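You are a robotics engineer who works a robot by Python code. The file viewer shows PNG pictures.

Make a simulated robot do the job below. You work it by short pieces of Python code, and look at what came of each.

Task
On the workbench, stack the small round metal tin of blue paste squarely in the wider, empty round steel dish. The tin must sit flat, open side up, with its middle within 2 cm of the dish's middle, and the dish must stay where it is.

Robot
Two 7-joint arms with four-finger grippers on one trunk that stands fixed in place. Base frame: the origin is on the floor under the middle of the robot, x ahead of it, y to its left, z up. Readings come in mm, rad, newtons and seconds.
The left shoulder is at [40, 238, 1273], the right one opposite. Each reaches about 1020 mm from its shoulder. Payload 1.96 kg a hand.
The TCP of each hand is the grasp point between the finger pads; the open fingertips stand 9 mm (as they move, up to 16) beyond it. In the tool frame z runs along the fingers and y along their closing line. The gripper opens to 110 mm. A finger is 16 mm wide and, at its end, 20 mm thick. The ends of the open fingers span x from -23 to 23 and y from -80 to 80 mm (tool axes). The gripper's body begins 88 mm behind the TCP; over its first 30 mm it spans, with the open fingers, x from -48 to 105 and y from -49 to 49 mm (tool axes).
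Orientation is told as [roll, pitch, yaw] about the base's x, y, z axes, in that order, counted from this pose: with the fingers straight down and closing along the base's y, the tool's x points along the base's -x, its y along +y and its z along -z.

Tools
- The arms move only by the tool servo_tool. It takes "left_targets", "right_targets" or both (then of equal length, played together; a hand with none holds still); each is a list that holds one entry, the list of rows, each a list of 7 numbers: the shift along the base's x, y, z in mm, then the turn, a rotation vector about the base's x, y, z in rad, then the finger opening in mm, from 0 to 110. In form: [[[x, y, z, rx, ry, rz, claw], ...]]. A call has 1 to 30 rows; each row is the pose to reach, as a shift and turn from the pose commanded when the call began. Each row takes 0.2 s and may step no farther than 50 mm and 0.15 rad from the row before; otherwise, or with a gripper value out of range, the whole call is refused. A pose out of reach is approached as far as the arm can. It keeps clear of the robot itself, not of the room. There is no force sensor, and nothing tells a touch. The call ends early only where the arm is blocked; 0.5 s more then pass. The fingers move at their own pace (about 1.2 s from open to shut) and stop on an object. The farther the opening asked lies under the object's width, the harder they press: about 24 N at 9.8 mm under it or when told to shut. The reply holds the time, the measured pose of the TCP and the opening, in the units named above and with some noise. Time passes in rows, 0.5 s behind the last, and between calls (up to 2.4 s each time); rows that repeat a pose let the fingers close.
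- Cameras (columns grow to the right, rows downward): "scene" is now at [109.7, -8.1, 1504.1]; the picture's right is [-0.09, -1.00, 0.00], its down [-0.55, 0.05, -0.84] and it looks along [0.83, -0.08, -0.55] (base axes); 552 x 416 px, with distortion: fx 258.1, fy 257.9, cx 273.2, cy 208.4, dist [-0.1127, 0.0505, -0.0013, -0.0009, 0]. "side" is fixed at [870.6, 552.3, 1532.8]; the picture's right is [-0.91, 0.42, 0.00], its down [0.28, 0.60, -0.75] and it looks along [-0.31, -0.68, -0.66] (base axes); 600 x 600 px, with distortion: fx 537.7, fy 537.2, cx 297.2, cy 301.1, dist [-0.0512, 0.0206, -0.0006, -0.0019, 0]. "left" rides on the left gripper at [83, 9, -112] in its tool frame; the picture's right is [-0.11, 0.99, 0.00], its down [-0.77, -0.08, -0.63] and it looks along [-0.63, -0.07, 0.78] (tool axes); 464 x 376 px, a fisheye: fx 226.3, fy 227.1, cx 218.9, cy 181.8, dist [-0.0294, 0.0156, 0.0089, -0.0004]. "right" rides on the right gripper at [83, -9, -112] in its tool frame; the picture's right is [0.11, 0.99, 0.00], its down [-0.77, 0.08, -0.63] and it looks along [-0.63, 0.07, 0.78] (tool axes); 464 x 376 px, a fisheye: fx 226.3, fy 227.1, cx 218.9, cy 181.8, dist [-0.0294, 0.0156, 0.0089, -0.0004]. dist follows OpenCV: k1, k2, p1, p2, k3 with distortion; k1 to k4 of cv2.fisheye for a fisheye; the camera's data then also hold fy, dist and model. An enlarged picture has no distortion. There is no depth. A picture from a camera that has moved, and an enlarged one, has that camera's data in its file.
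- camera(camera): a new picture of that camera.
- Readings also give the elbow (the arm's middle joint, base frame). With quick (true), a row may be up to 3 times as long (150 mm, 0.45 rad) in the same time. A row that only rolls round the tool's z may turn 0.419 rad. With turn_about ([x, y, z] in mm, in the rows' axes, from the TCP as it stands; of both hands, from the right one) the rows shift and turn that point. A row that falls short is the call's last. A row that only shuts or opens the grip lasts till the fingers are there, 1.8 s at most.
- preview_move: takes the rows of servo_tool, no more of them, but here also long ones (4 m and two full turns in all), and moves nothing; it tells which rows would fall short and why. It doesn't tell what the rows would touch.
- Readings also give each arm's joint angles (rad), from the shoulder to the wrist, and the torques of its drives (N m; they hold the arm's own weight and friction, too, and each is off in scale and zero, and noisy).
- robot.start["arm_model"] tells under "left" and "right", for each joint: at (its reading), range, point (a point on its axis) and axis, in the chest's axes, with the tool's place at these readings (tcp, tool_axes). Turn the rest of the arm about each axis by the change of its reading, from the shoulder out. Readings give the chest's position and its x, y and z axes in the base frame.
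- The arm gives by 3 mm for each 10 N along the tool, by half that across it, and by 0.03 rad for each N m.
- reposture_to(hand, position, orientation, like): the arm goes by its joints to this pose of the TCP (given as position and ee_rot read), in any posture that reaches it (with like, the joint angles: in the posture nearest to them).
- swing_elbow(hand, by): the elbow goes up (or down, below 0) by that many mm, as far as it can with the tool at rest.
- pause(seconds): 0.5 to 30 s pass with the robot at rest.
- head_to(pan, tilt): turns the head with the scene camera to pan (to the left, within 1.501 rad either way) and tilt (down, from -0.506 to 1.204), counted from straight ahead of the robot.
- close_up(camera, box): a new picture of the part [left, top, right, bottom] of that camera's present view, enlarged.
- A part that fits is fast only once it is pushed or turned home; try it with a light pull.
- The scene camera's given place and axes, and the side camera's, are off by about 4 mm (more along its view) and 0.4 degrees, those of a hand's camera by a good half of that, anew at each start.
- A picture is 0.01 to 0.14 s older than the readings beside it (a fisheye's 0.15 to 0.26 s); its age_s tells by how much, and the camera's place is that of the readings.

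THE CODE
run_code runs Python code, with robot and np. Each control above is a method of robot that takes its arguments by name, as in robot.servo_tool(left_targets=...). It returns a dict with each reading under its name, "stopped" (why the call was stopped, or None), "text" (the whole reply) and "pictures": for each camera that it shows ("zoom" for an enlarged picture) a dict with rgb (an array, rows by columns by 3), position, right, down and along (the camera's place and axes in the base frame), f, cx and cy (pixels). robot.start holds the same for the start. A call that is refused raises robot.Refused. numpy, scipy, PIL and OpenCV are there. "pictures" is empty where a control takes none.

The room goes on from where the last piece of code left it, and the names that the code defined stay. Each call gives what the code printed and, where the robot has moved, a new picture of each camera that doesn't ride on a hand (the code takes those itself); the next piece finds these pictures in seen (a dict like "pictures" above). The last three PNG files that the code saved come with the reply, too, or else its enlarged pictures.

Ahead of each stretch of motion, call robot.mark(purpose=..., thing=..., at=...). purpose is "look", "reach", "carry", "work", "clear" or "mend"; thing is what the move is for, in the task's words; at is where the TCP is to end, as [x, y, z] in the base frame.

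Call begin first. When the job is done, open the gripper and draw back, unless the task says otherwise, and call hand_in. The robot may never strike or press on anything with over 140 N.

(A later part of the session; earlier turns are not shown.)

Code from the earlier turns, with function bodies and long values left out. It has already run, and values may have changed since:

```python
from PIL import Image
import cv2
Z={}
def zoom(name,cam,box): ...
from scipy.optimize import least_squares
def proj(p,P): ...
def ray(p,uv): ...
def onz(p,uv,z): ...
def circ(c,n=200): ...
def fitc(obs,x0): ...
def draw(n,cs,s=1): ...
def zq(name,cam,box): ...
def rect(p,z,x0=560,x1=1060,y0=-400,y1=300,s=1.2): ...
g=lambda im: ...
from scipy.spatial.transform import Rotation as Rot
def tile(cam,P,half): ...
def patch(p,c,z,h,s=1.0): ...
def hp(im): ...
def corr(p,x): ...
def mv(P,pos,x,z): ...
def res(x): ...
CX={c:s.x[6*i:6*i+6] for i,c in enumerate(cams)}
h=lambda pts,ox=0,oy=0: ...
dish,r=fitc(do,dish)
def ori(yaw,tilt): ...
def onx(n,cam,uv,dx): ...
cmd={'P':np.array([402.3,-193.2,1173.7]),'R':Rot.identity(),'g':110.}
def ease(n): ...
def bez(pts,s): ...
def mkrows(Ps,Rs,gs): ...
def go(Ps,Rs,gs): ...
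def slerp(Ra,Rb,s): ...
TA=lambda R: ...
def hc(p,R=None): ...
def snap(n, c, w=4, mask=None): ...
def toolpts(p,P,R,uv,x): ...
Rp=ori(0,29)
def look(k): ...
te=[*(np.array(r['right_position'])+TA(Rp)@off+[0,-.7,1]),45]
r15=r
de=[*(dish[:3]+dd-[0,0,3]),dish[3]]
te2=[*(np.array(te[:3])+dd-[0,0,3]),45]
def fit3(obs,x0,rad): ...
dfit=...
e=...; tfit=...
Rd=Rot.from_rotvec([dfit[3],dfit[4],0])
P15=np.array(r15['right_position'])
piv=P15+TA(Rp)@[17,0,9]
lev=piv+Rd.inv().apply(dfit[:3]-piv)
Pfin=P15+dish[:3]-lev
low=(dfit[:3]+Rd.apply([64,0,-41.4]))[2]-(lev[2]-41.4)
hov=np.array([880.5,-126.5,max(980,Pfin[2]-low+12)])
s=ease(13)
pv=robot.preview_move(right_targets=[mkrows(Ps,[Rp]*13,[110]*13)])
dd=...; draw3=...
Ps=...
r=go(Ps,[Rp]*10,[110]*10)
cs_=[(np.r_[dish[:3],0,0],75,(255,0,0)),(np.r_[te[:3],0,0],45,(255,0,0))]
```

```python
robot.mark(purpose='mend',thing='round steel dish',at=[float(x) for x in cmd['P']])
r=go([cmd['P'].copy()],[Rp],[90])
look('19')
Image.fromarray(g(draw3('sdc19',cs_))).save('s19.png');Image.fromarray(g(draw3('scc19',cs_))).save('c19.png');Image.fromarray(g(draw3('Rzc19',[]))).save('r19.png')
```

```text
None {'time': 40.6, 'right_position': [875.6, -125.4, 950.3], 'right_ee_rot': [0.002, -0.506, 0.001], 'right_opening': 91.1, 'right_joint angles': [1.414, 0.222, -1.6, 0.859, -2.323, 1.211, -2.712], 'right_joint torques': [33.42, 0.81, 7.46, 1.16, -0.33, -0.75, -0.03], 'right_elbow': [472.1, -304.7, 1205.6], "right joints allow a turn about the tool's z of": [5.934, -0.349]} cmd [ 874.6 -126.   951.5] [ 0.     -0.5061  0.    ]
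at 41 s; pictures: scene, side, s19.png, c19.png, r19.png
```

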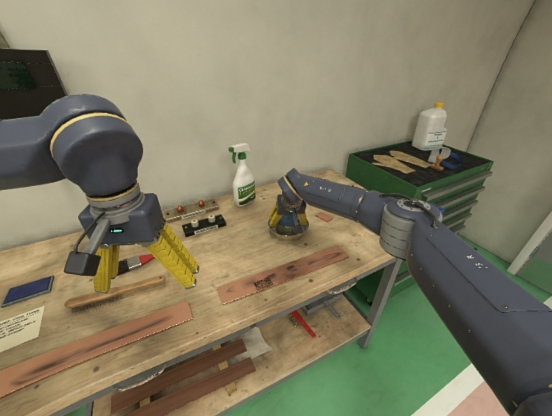

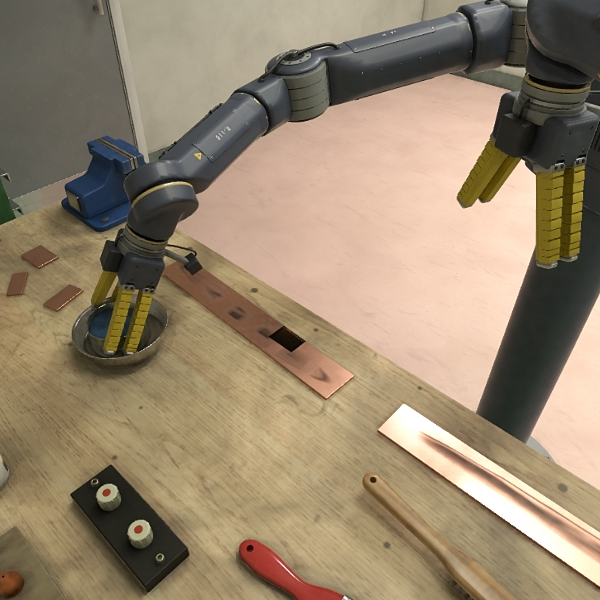

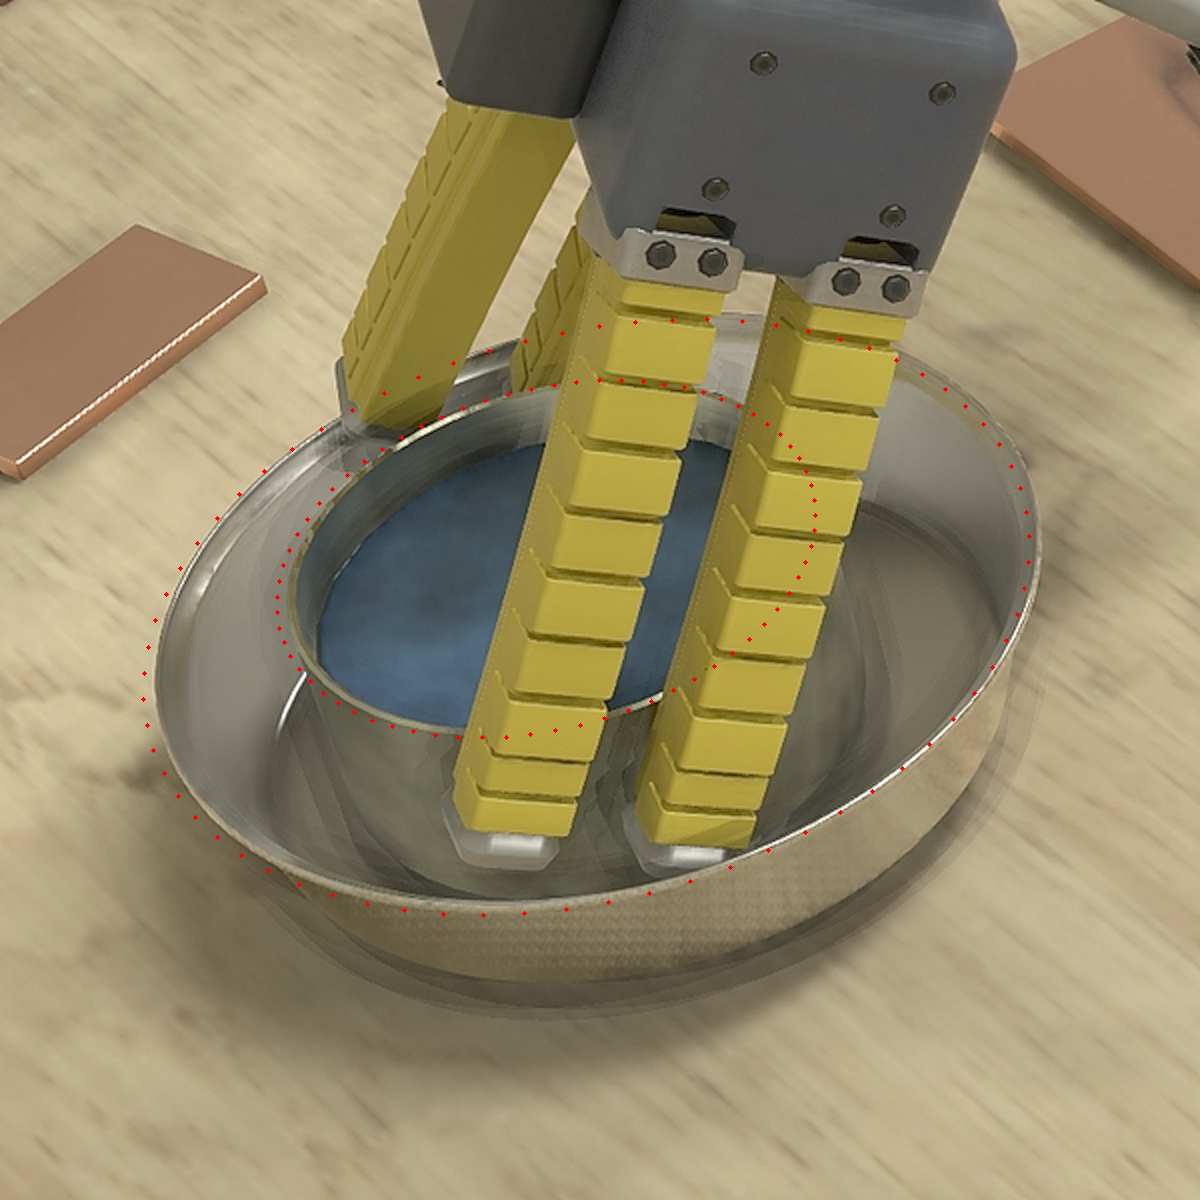

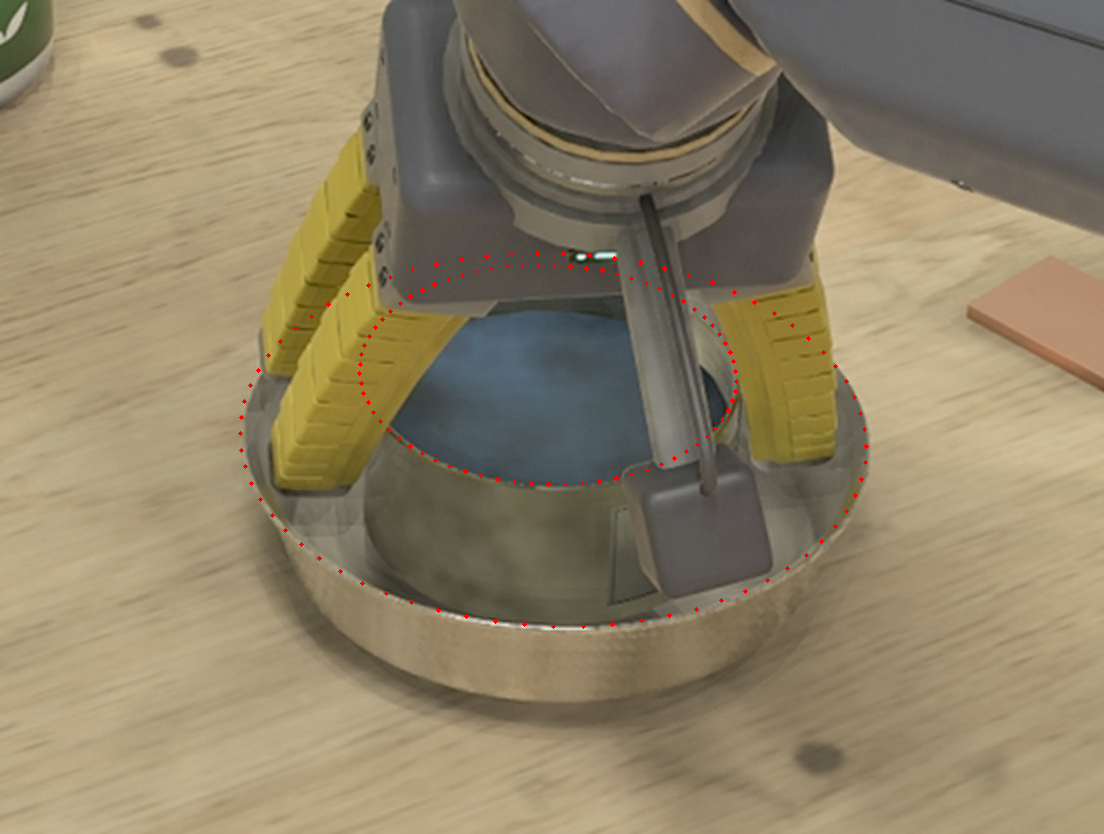

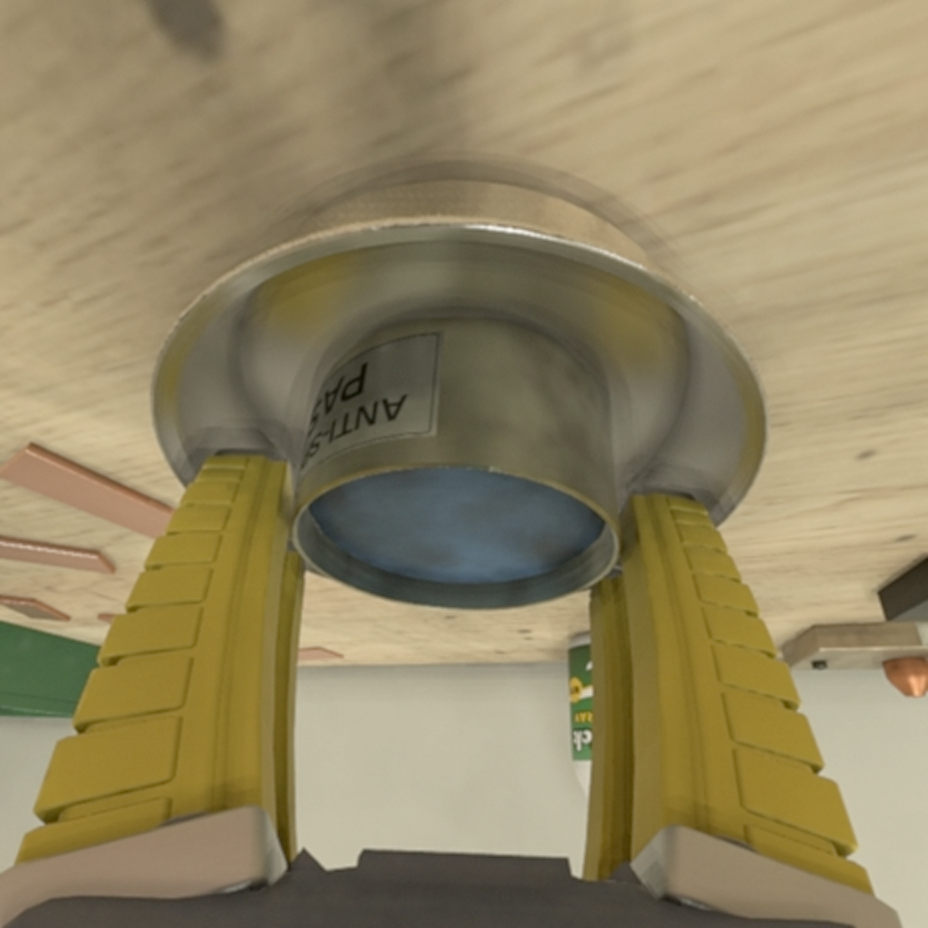

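```python
P0=cmd['P'].copy();s=ease(7)
Ps=[P0+np.array([0,0,42.])*x for x in s]
robot.mark(purpose='clear',thing='small round metal tin of blue paste',at=[float(x) for x in Ps[-1]])
r=go(Ps,[Rp]*7,[90]*7)
look('20')
Image.fromarray(g(draw3('sdc20',cs_))).save('s20.png');Image.fromarray(g(draw3('Rzc20',[]))).save('r20.png')
```

```text
None {'time': 42.5, 'right_position': [874.5, -125.0, 993.9], 'right_ee_rot': [0.002, -0.506, 0.001], 'right_opening': 91.1, 'right_joint angles': [1.477, 0.241, -1.611, 0.906, -2.302, 1.269, -2.723], 'right_joint torques': [33.91, -0.02, 6.68, 1.32, -0.42, -0.62, 0.02], 'right_elbow': [477.1, -312.8, 1231.5], "right joints allow a turn about the tool's z of": [5.934, -0.349]} cmd [ 874.6 -126.   993.5] [ 0.     -0.5061  0.    ]
at 42 s; pictures: scene, side, s20.png, r20.png
```

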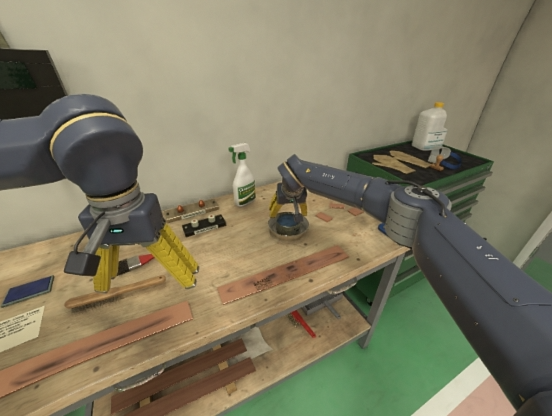

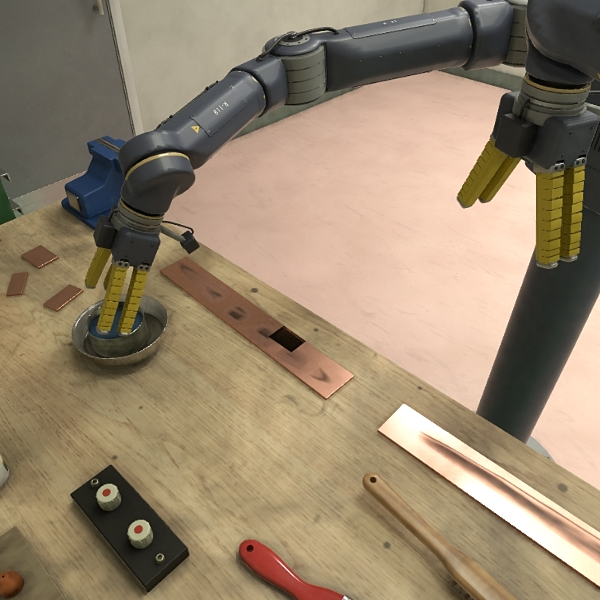

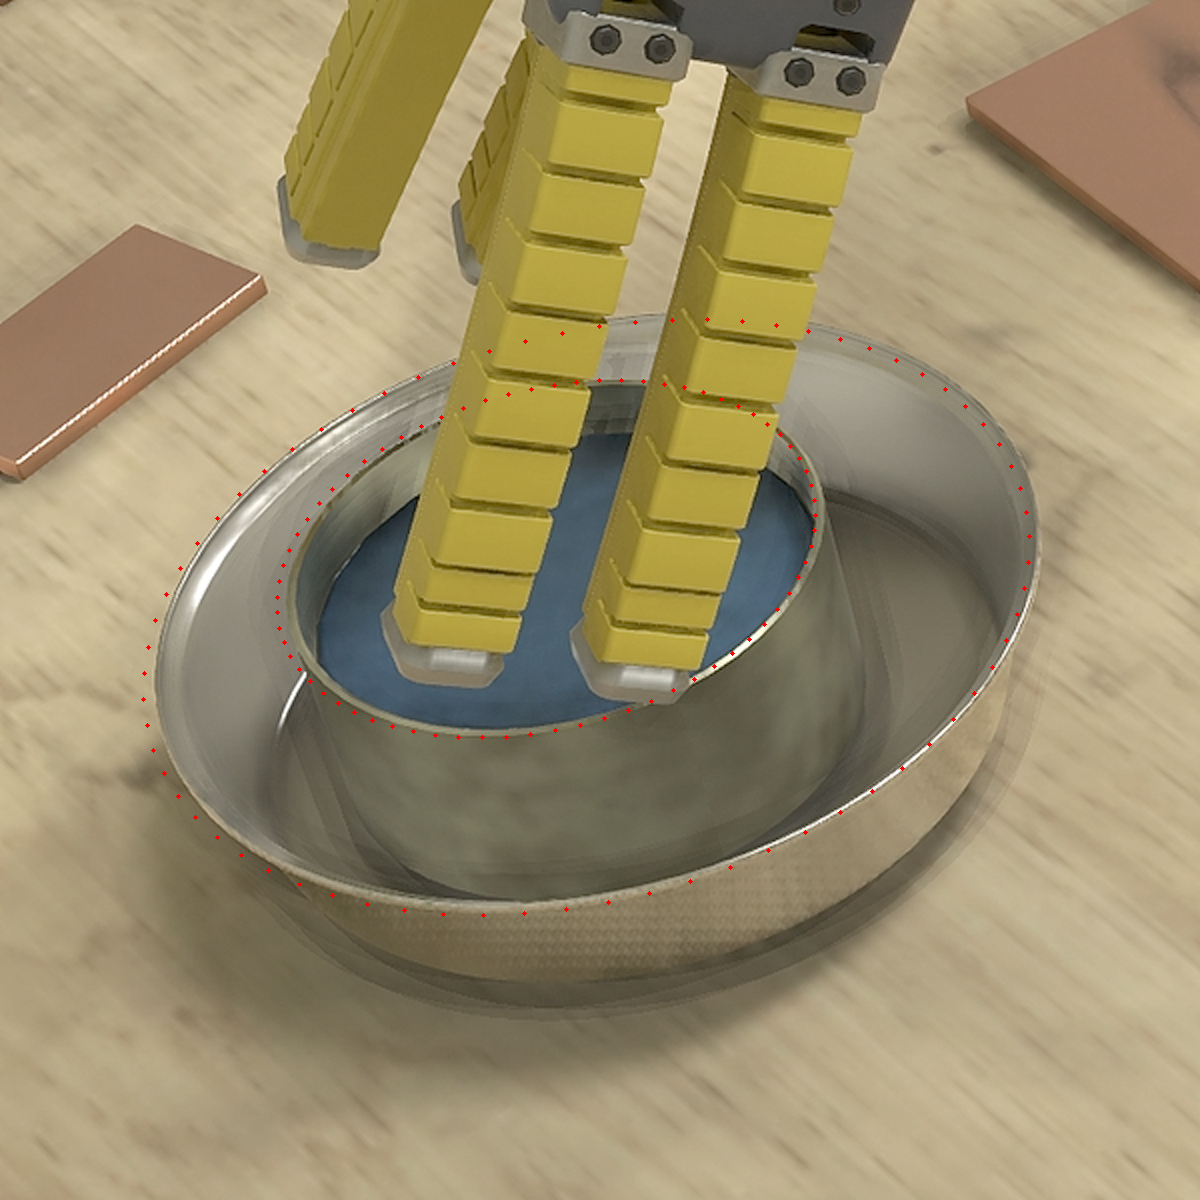

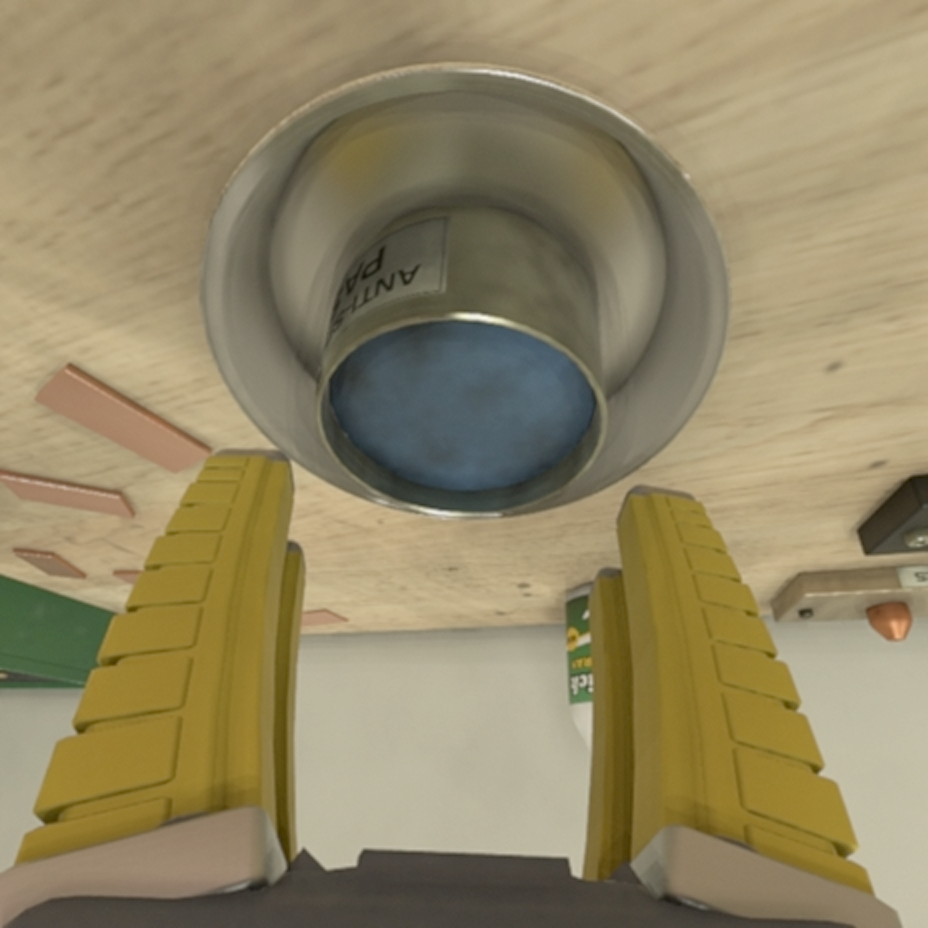

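```python
P0=cmd['P'].copy();end=np.array([740,-165,1115.]);s=ease(9)
Ps=bez([P0,P0+[-30,-5,75],end],s)
pv=robot.preview_move(right_targets=[mkrows(Ps,[Rp]*9,[110]*9)]);print(pv['text'])
if 'every row' in pv['text']:
    robot.mark(purpose='clear',thing='small round metal tin of blue paste',at=[float(x) for x in end])
    r=go(Ps,[Rp]*9,[110]*9)
    zq('sd21','side',[60,270,180,390]);Z['sd21c']=corr(Z['sd21'],CX['side'])
    zq('sc21','scene',[258,203,318,248]);Z['sc21c']=corr(Z['sc21'],CX['scene'])
    p=hc(robot.camera(camera='right')['pictures']['right']);u=proj(p,dish[:3])[0]
    zq('R21','right',[int(u[0]-70),int(u[1]-70),int(u[0]+70),int(u[1]+70)]);Z['R21c']=hc(Z['R21'])
    for n,f in(('sd21c','s21'),('sc21c','c21'),('R21c','r21')): Image.fromarray(draw3(n,[])).save(f+'.png')
```

```text
every row is in reach
None {'time': 44.5, 'right_position': [739.3, -165.0, 1113.5], 'right_ee_rot': [0.003, -0.509, -0.001], 'right_opening': 109.3, 'right_joint angles': [1.696, 0.562, -1.662, 1.618, -2.372, 1.546, -2.477], 'right_joint torques': [28.42, -2.7, 10.69, -0.68, -0.46, -0.59, -0.05], 'right_elbow': [434.6, -445.5, 1323.0], "right joints allow a turn about the tool's z of": [5.76, -0.698]} cmd [ 740. -165. 1115.] [ 0.     -0.5061  0.    ]
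at 45 s; pictures: scene, side, s21.png, c21.png, r21.png
```

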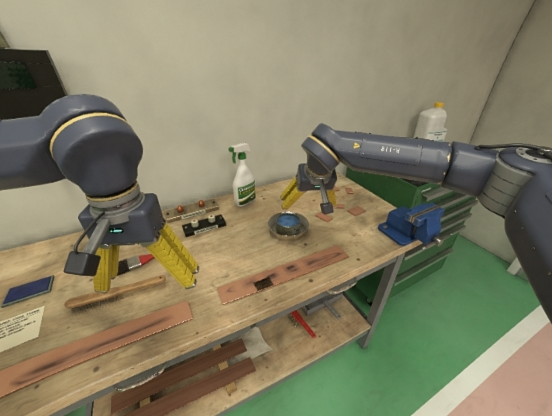

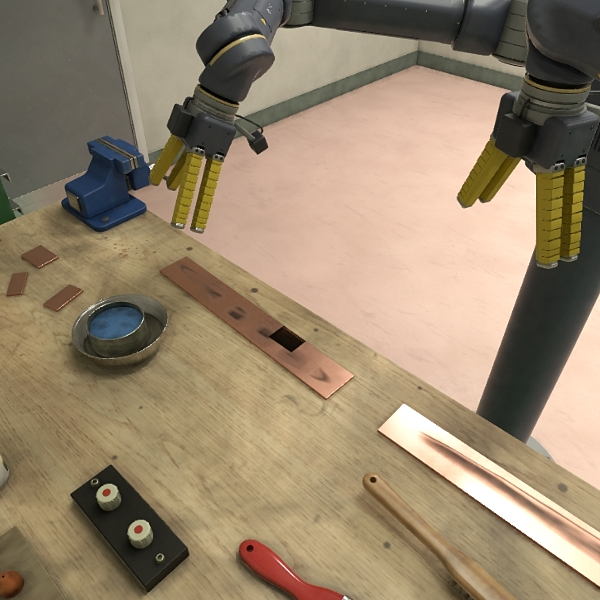

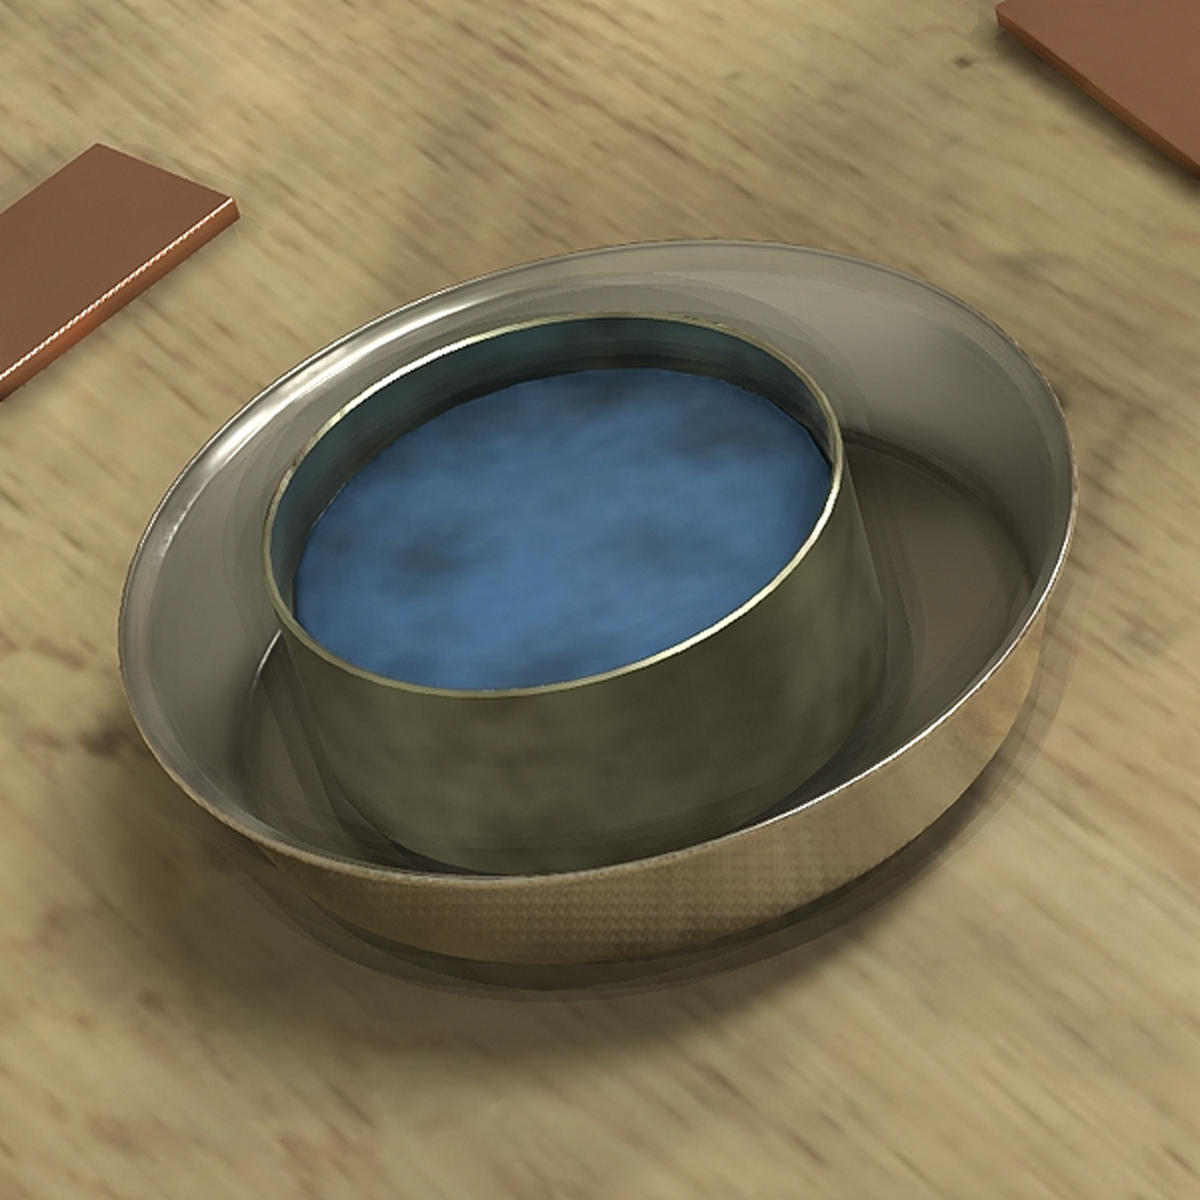

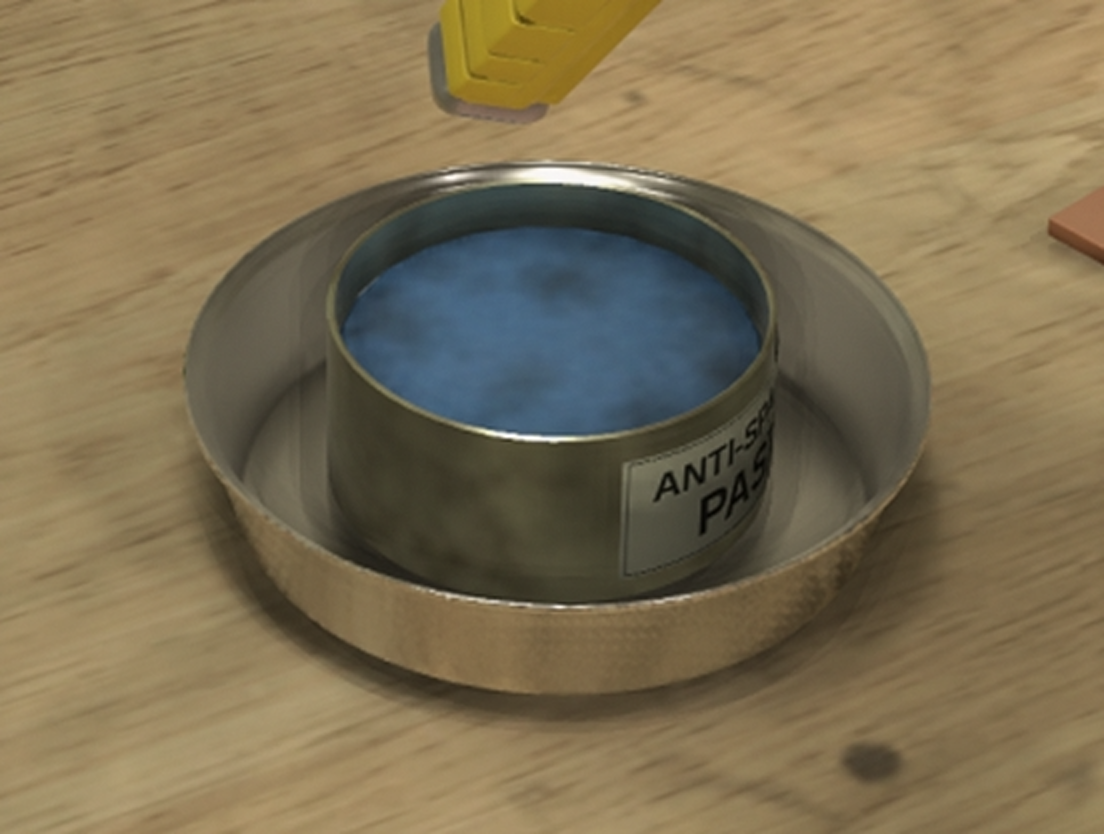

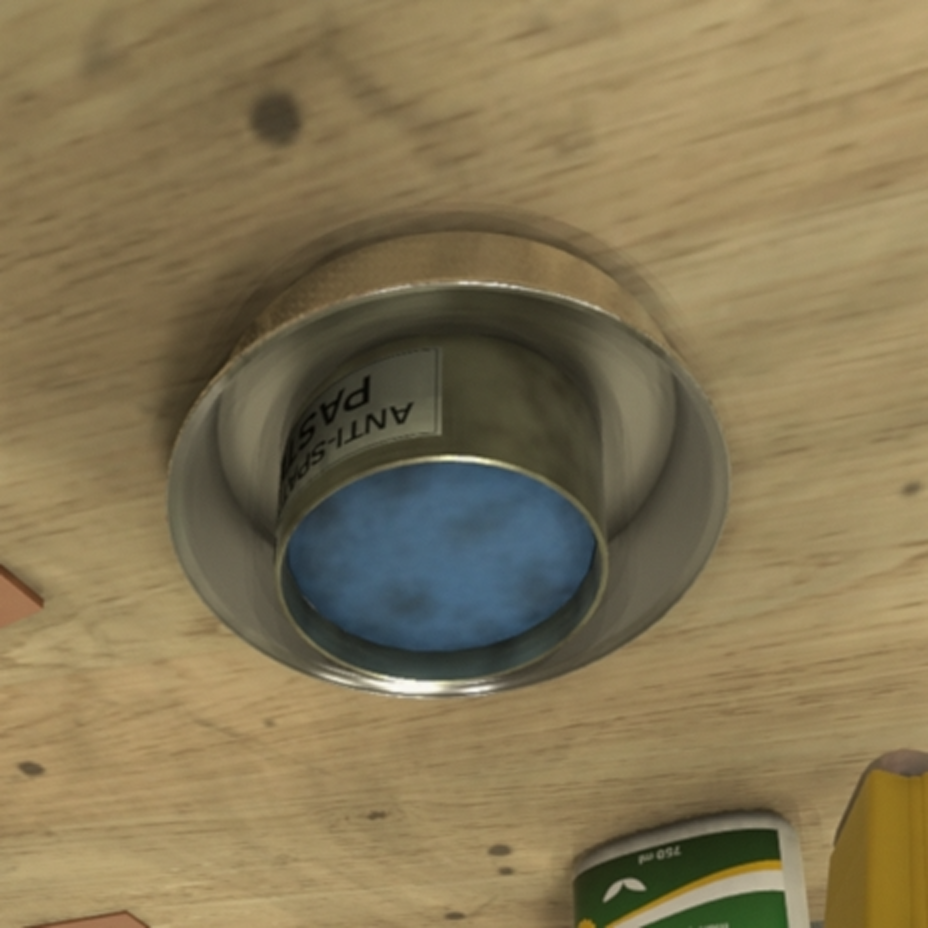

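```python
D_,e=fit3({'sd21c':h([(118,640),(720,238),(1078,490),(480,882),(200,803),(800,809),(300,364),(950,296)]),'sc21c':h([(184,380),(550,159),(932,395),(560,607),(300,544),(800,559),(300,220),(800,225)])},[*dish[:3],0,0],75);print(D_,e)
T_,e=fit3({'sd21c':h([(262,550),(630,312),(844,460),(480,698),(350,676),(700,641),(400,372),(780,349)]),'sc21c':h([(326,310),(550,181),(777,313),(550,442),(400,403),(700,408),(400,213),(700,217)])},[*te[:3],0,0],45);print(T_,e)
print('tin-dish',T_[:3]-D_[:3],'dish shift',D_[:3]-dish[:3],'tilts deg',np.degrees(np.hypot(*T_[3:])),np.degrees(np.hypot(*D_[3:])))
```

```text
[ 865.3647 -128.6858  940.6613   -0.0014    0.0012] [ 0.1  0.3  0.3 -0.3  0.3 -0.5  0.2 -0.6 -0.2  0.8 -0.1 -0.2  0.8 -0.3 -0.9 -1.5]
[ 870.6531 -127.9914  952.7602   -0.001     0.0112] [ 0.1 -0.2  0.2 -0.3  0.2 -0.2  0.1  0.1  0.1  0.1  0.1  0.6 -0.1 -0.8 -0.3 -0.1]
tin-dish [ 5.2884  0.6944 12.0989] dish shift [-2.1789 -0.5336  0.253 ] tilts deg 0.6419542680363337 0.10498883052216855
at 45 s; pictures: none, as the robot has not moved
```

Request:
hand_in()

```text
Handed in.
```

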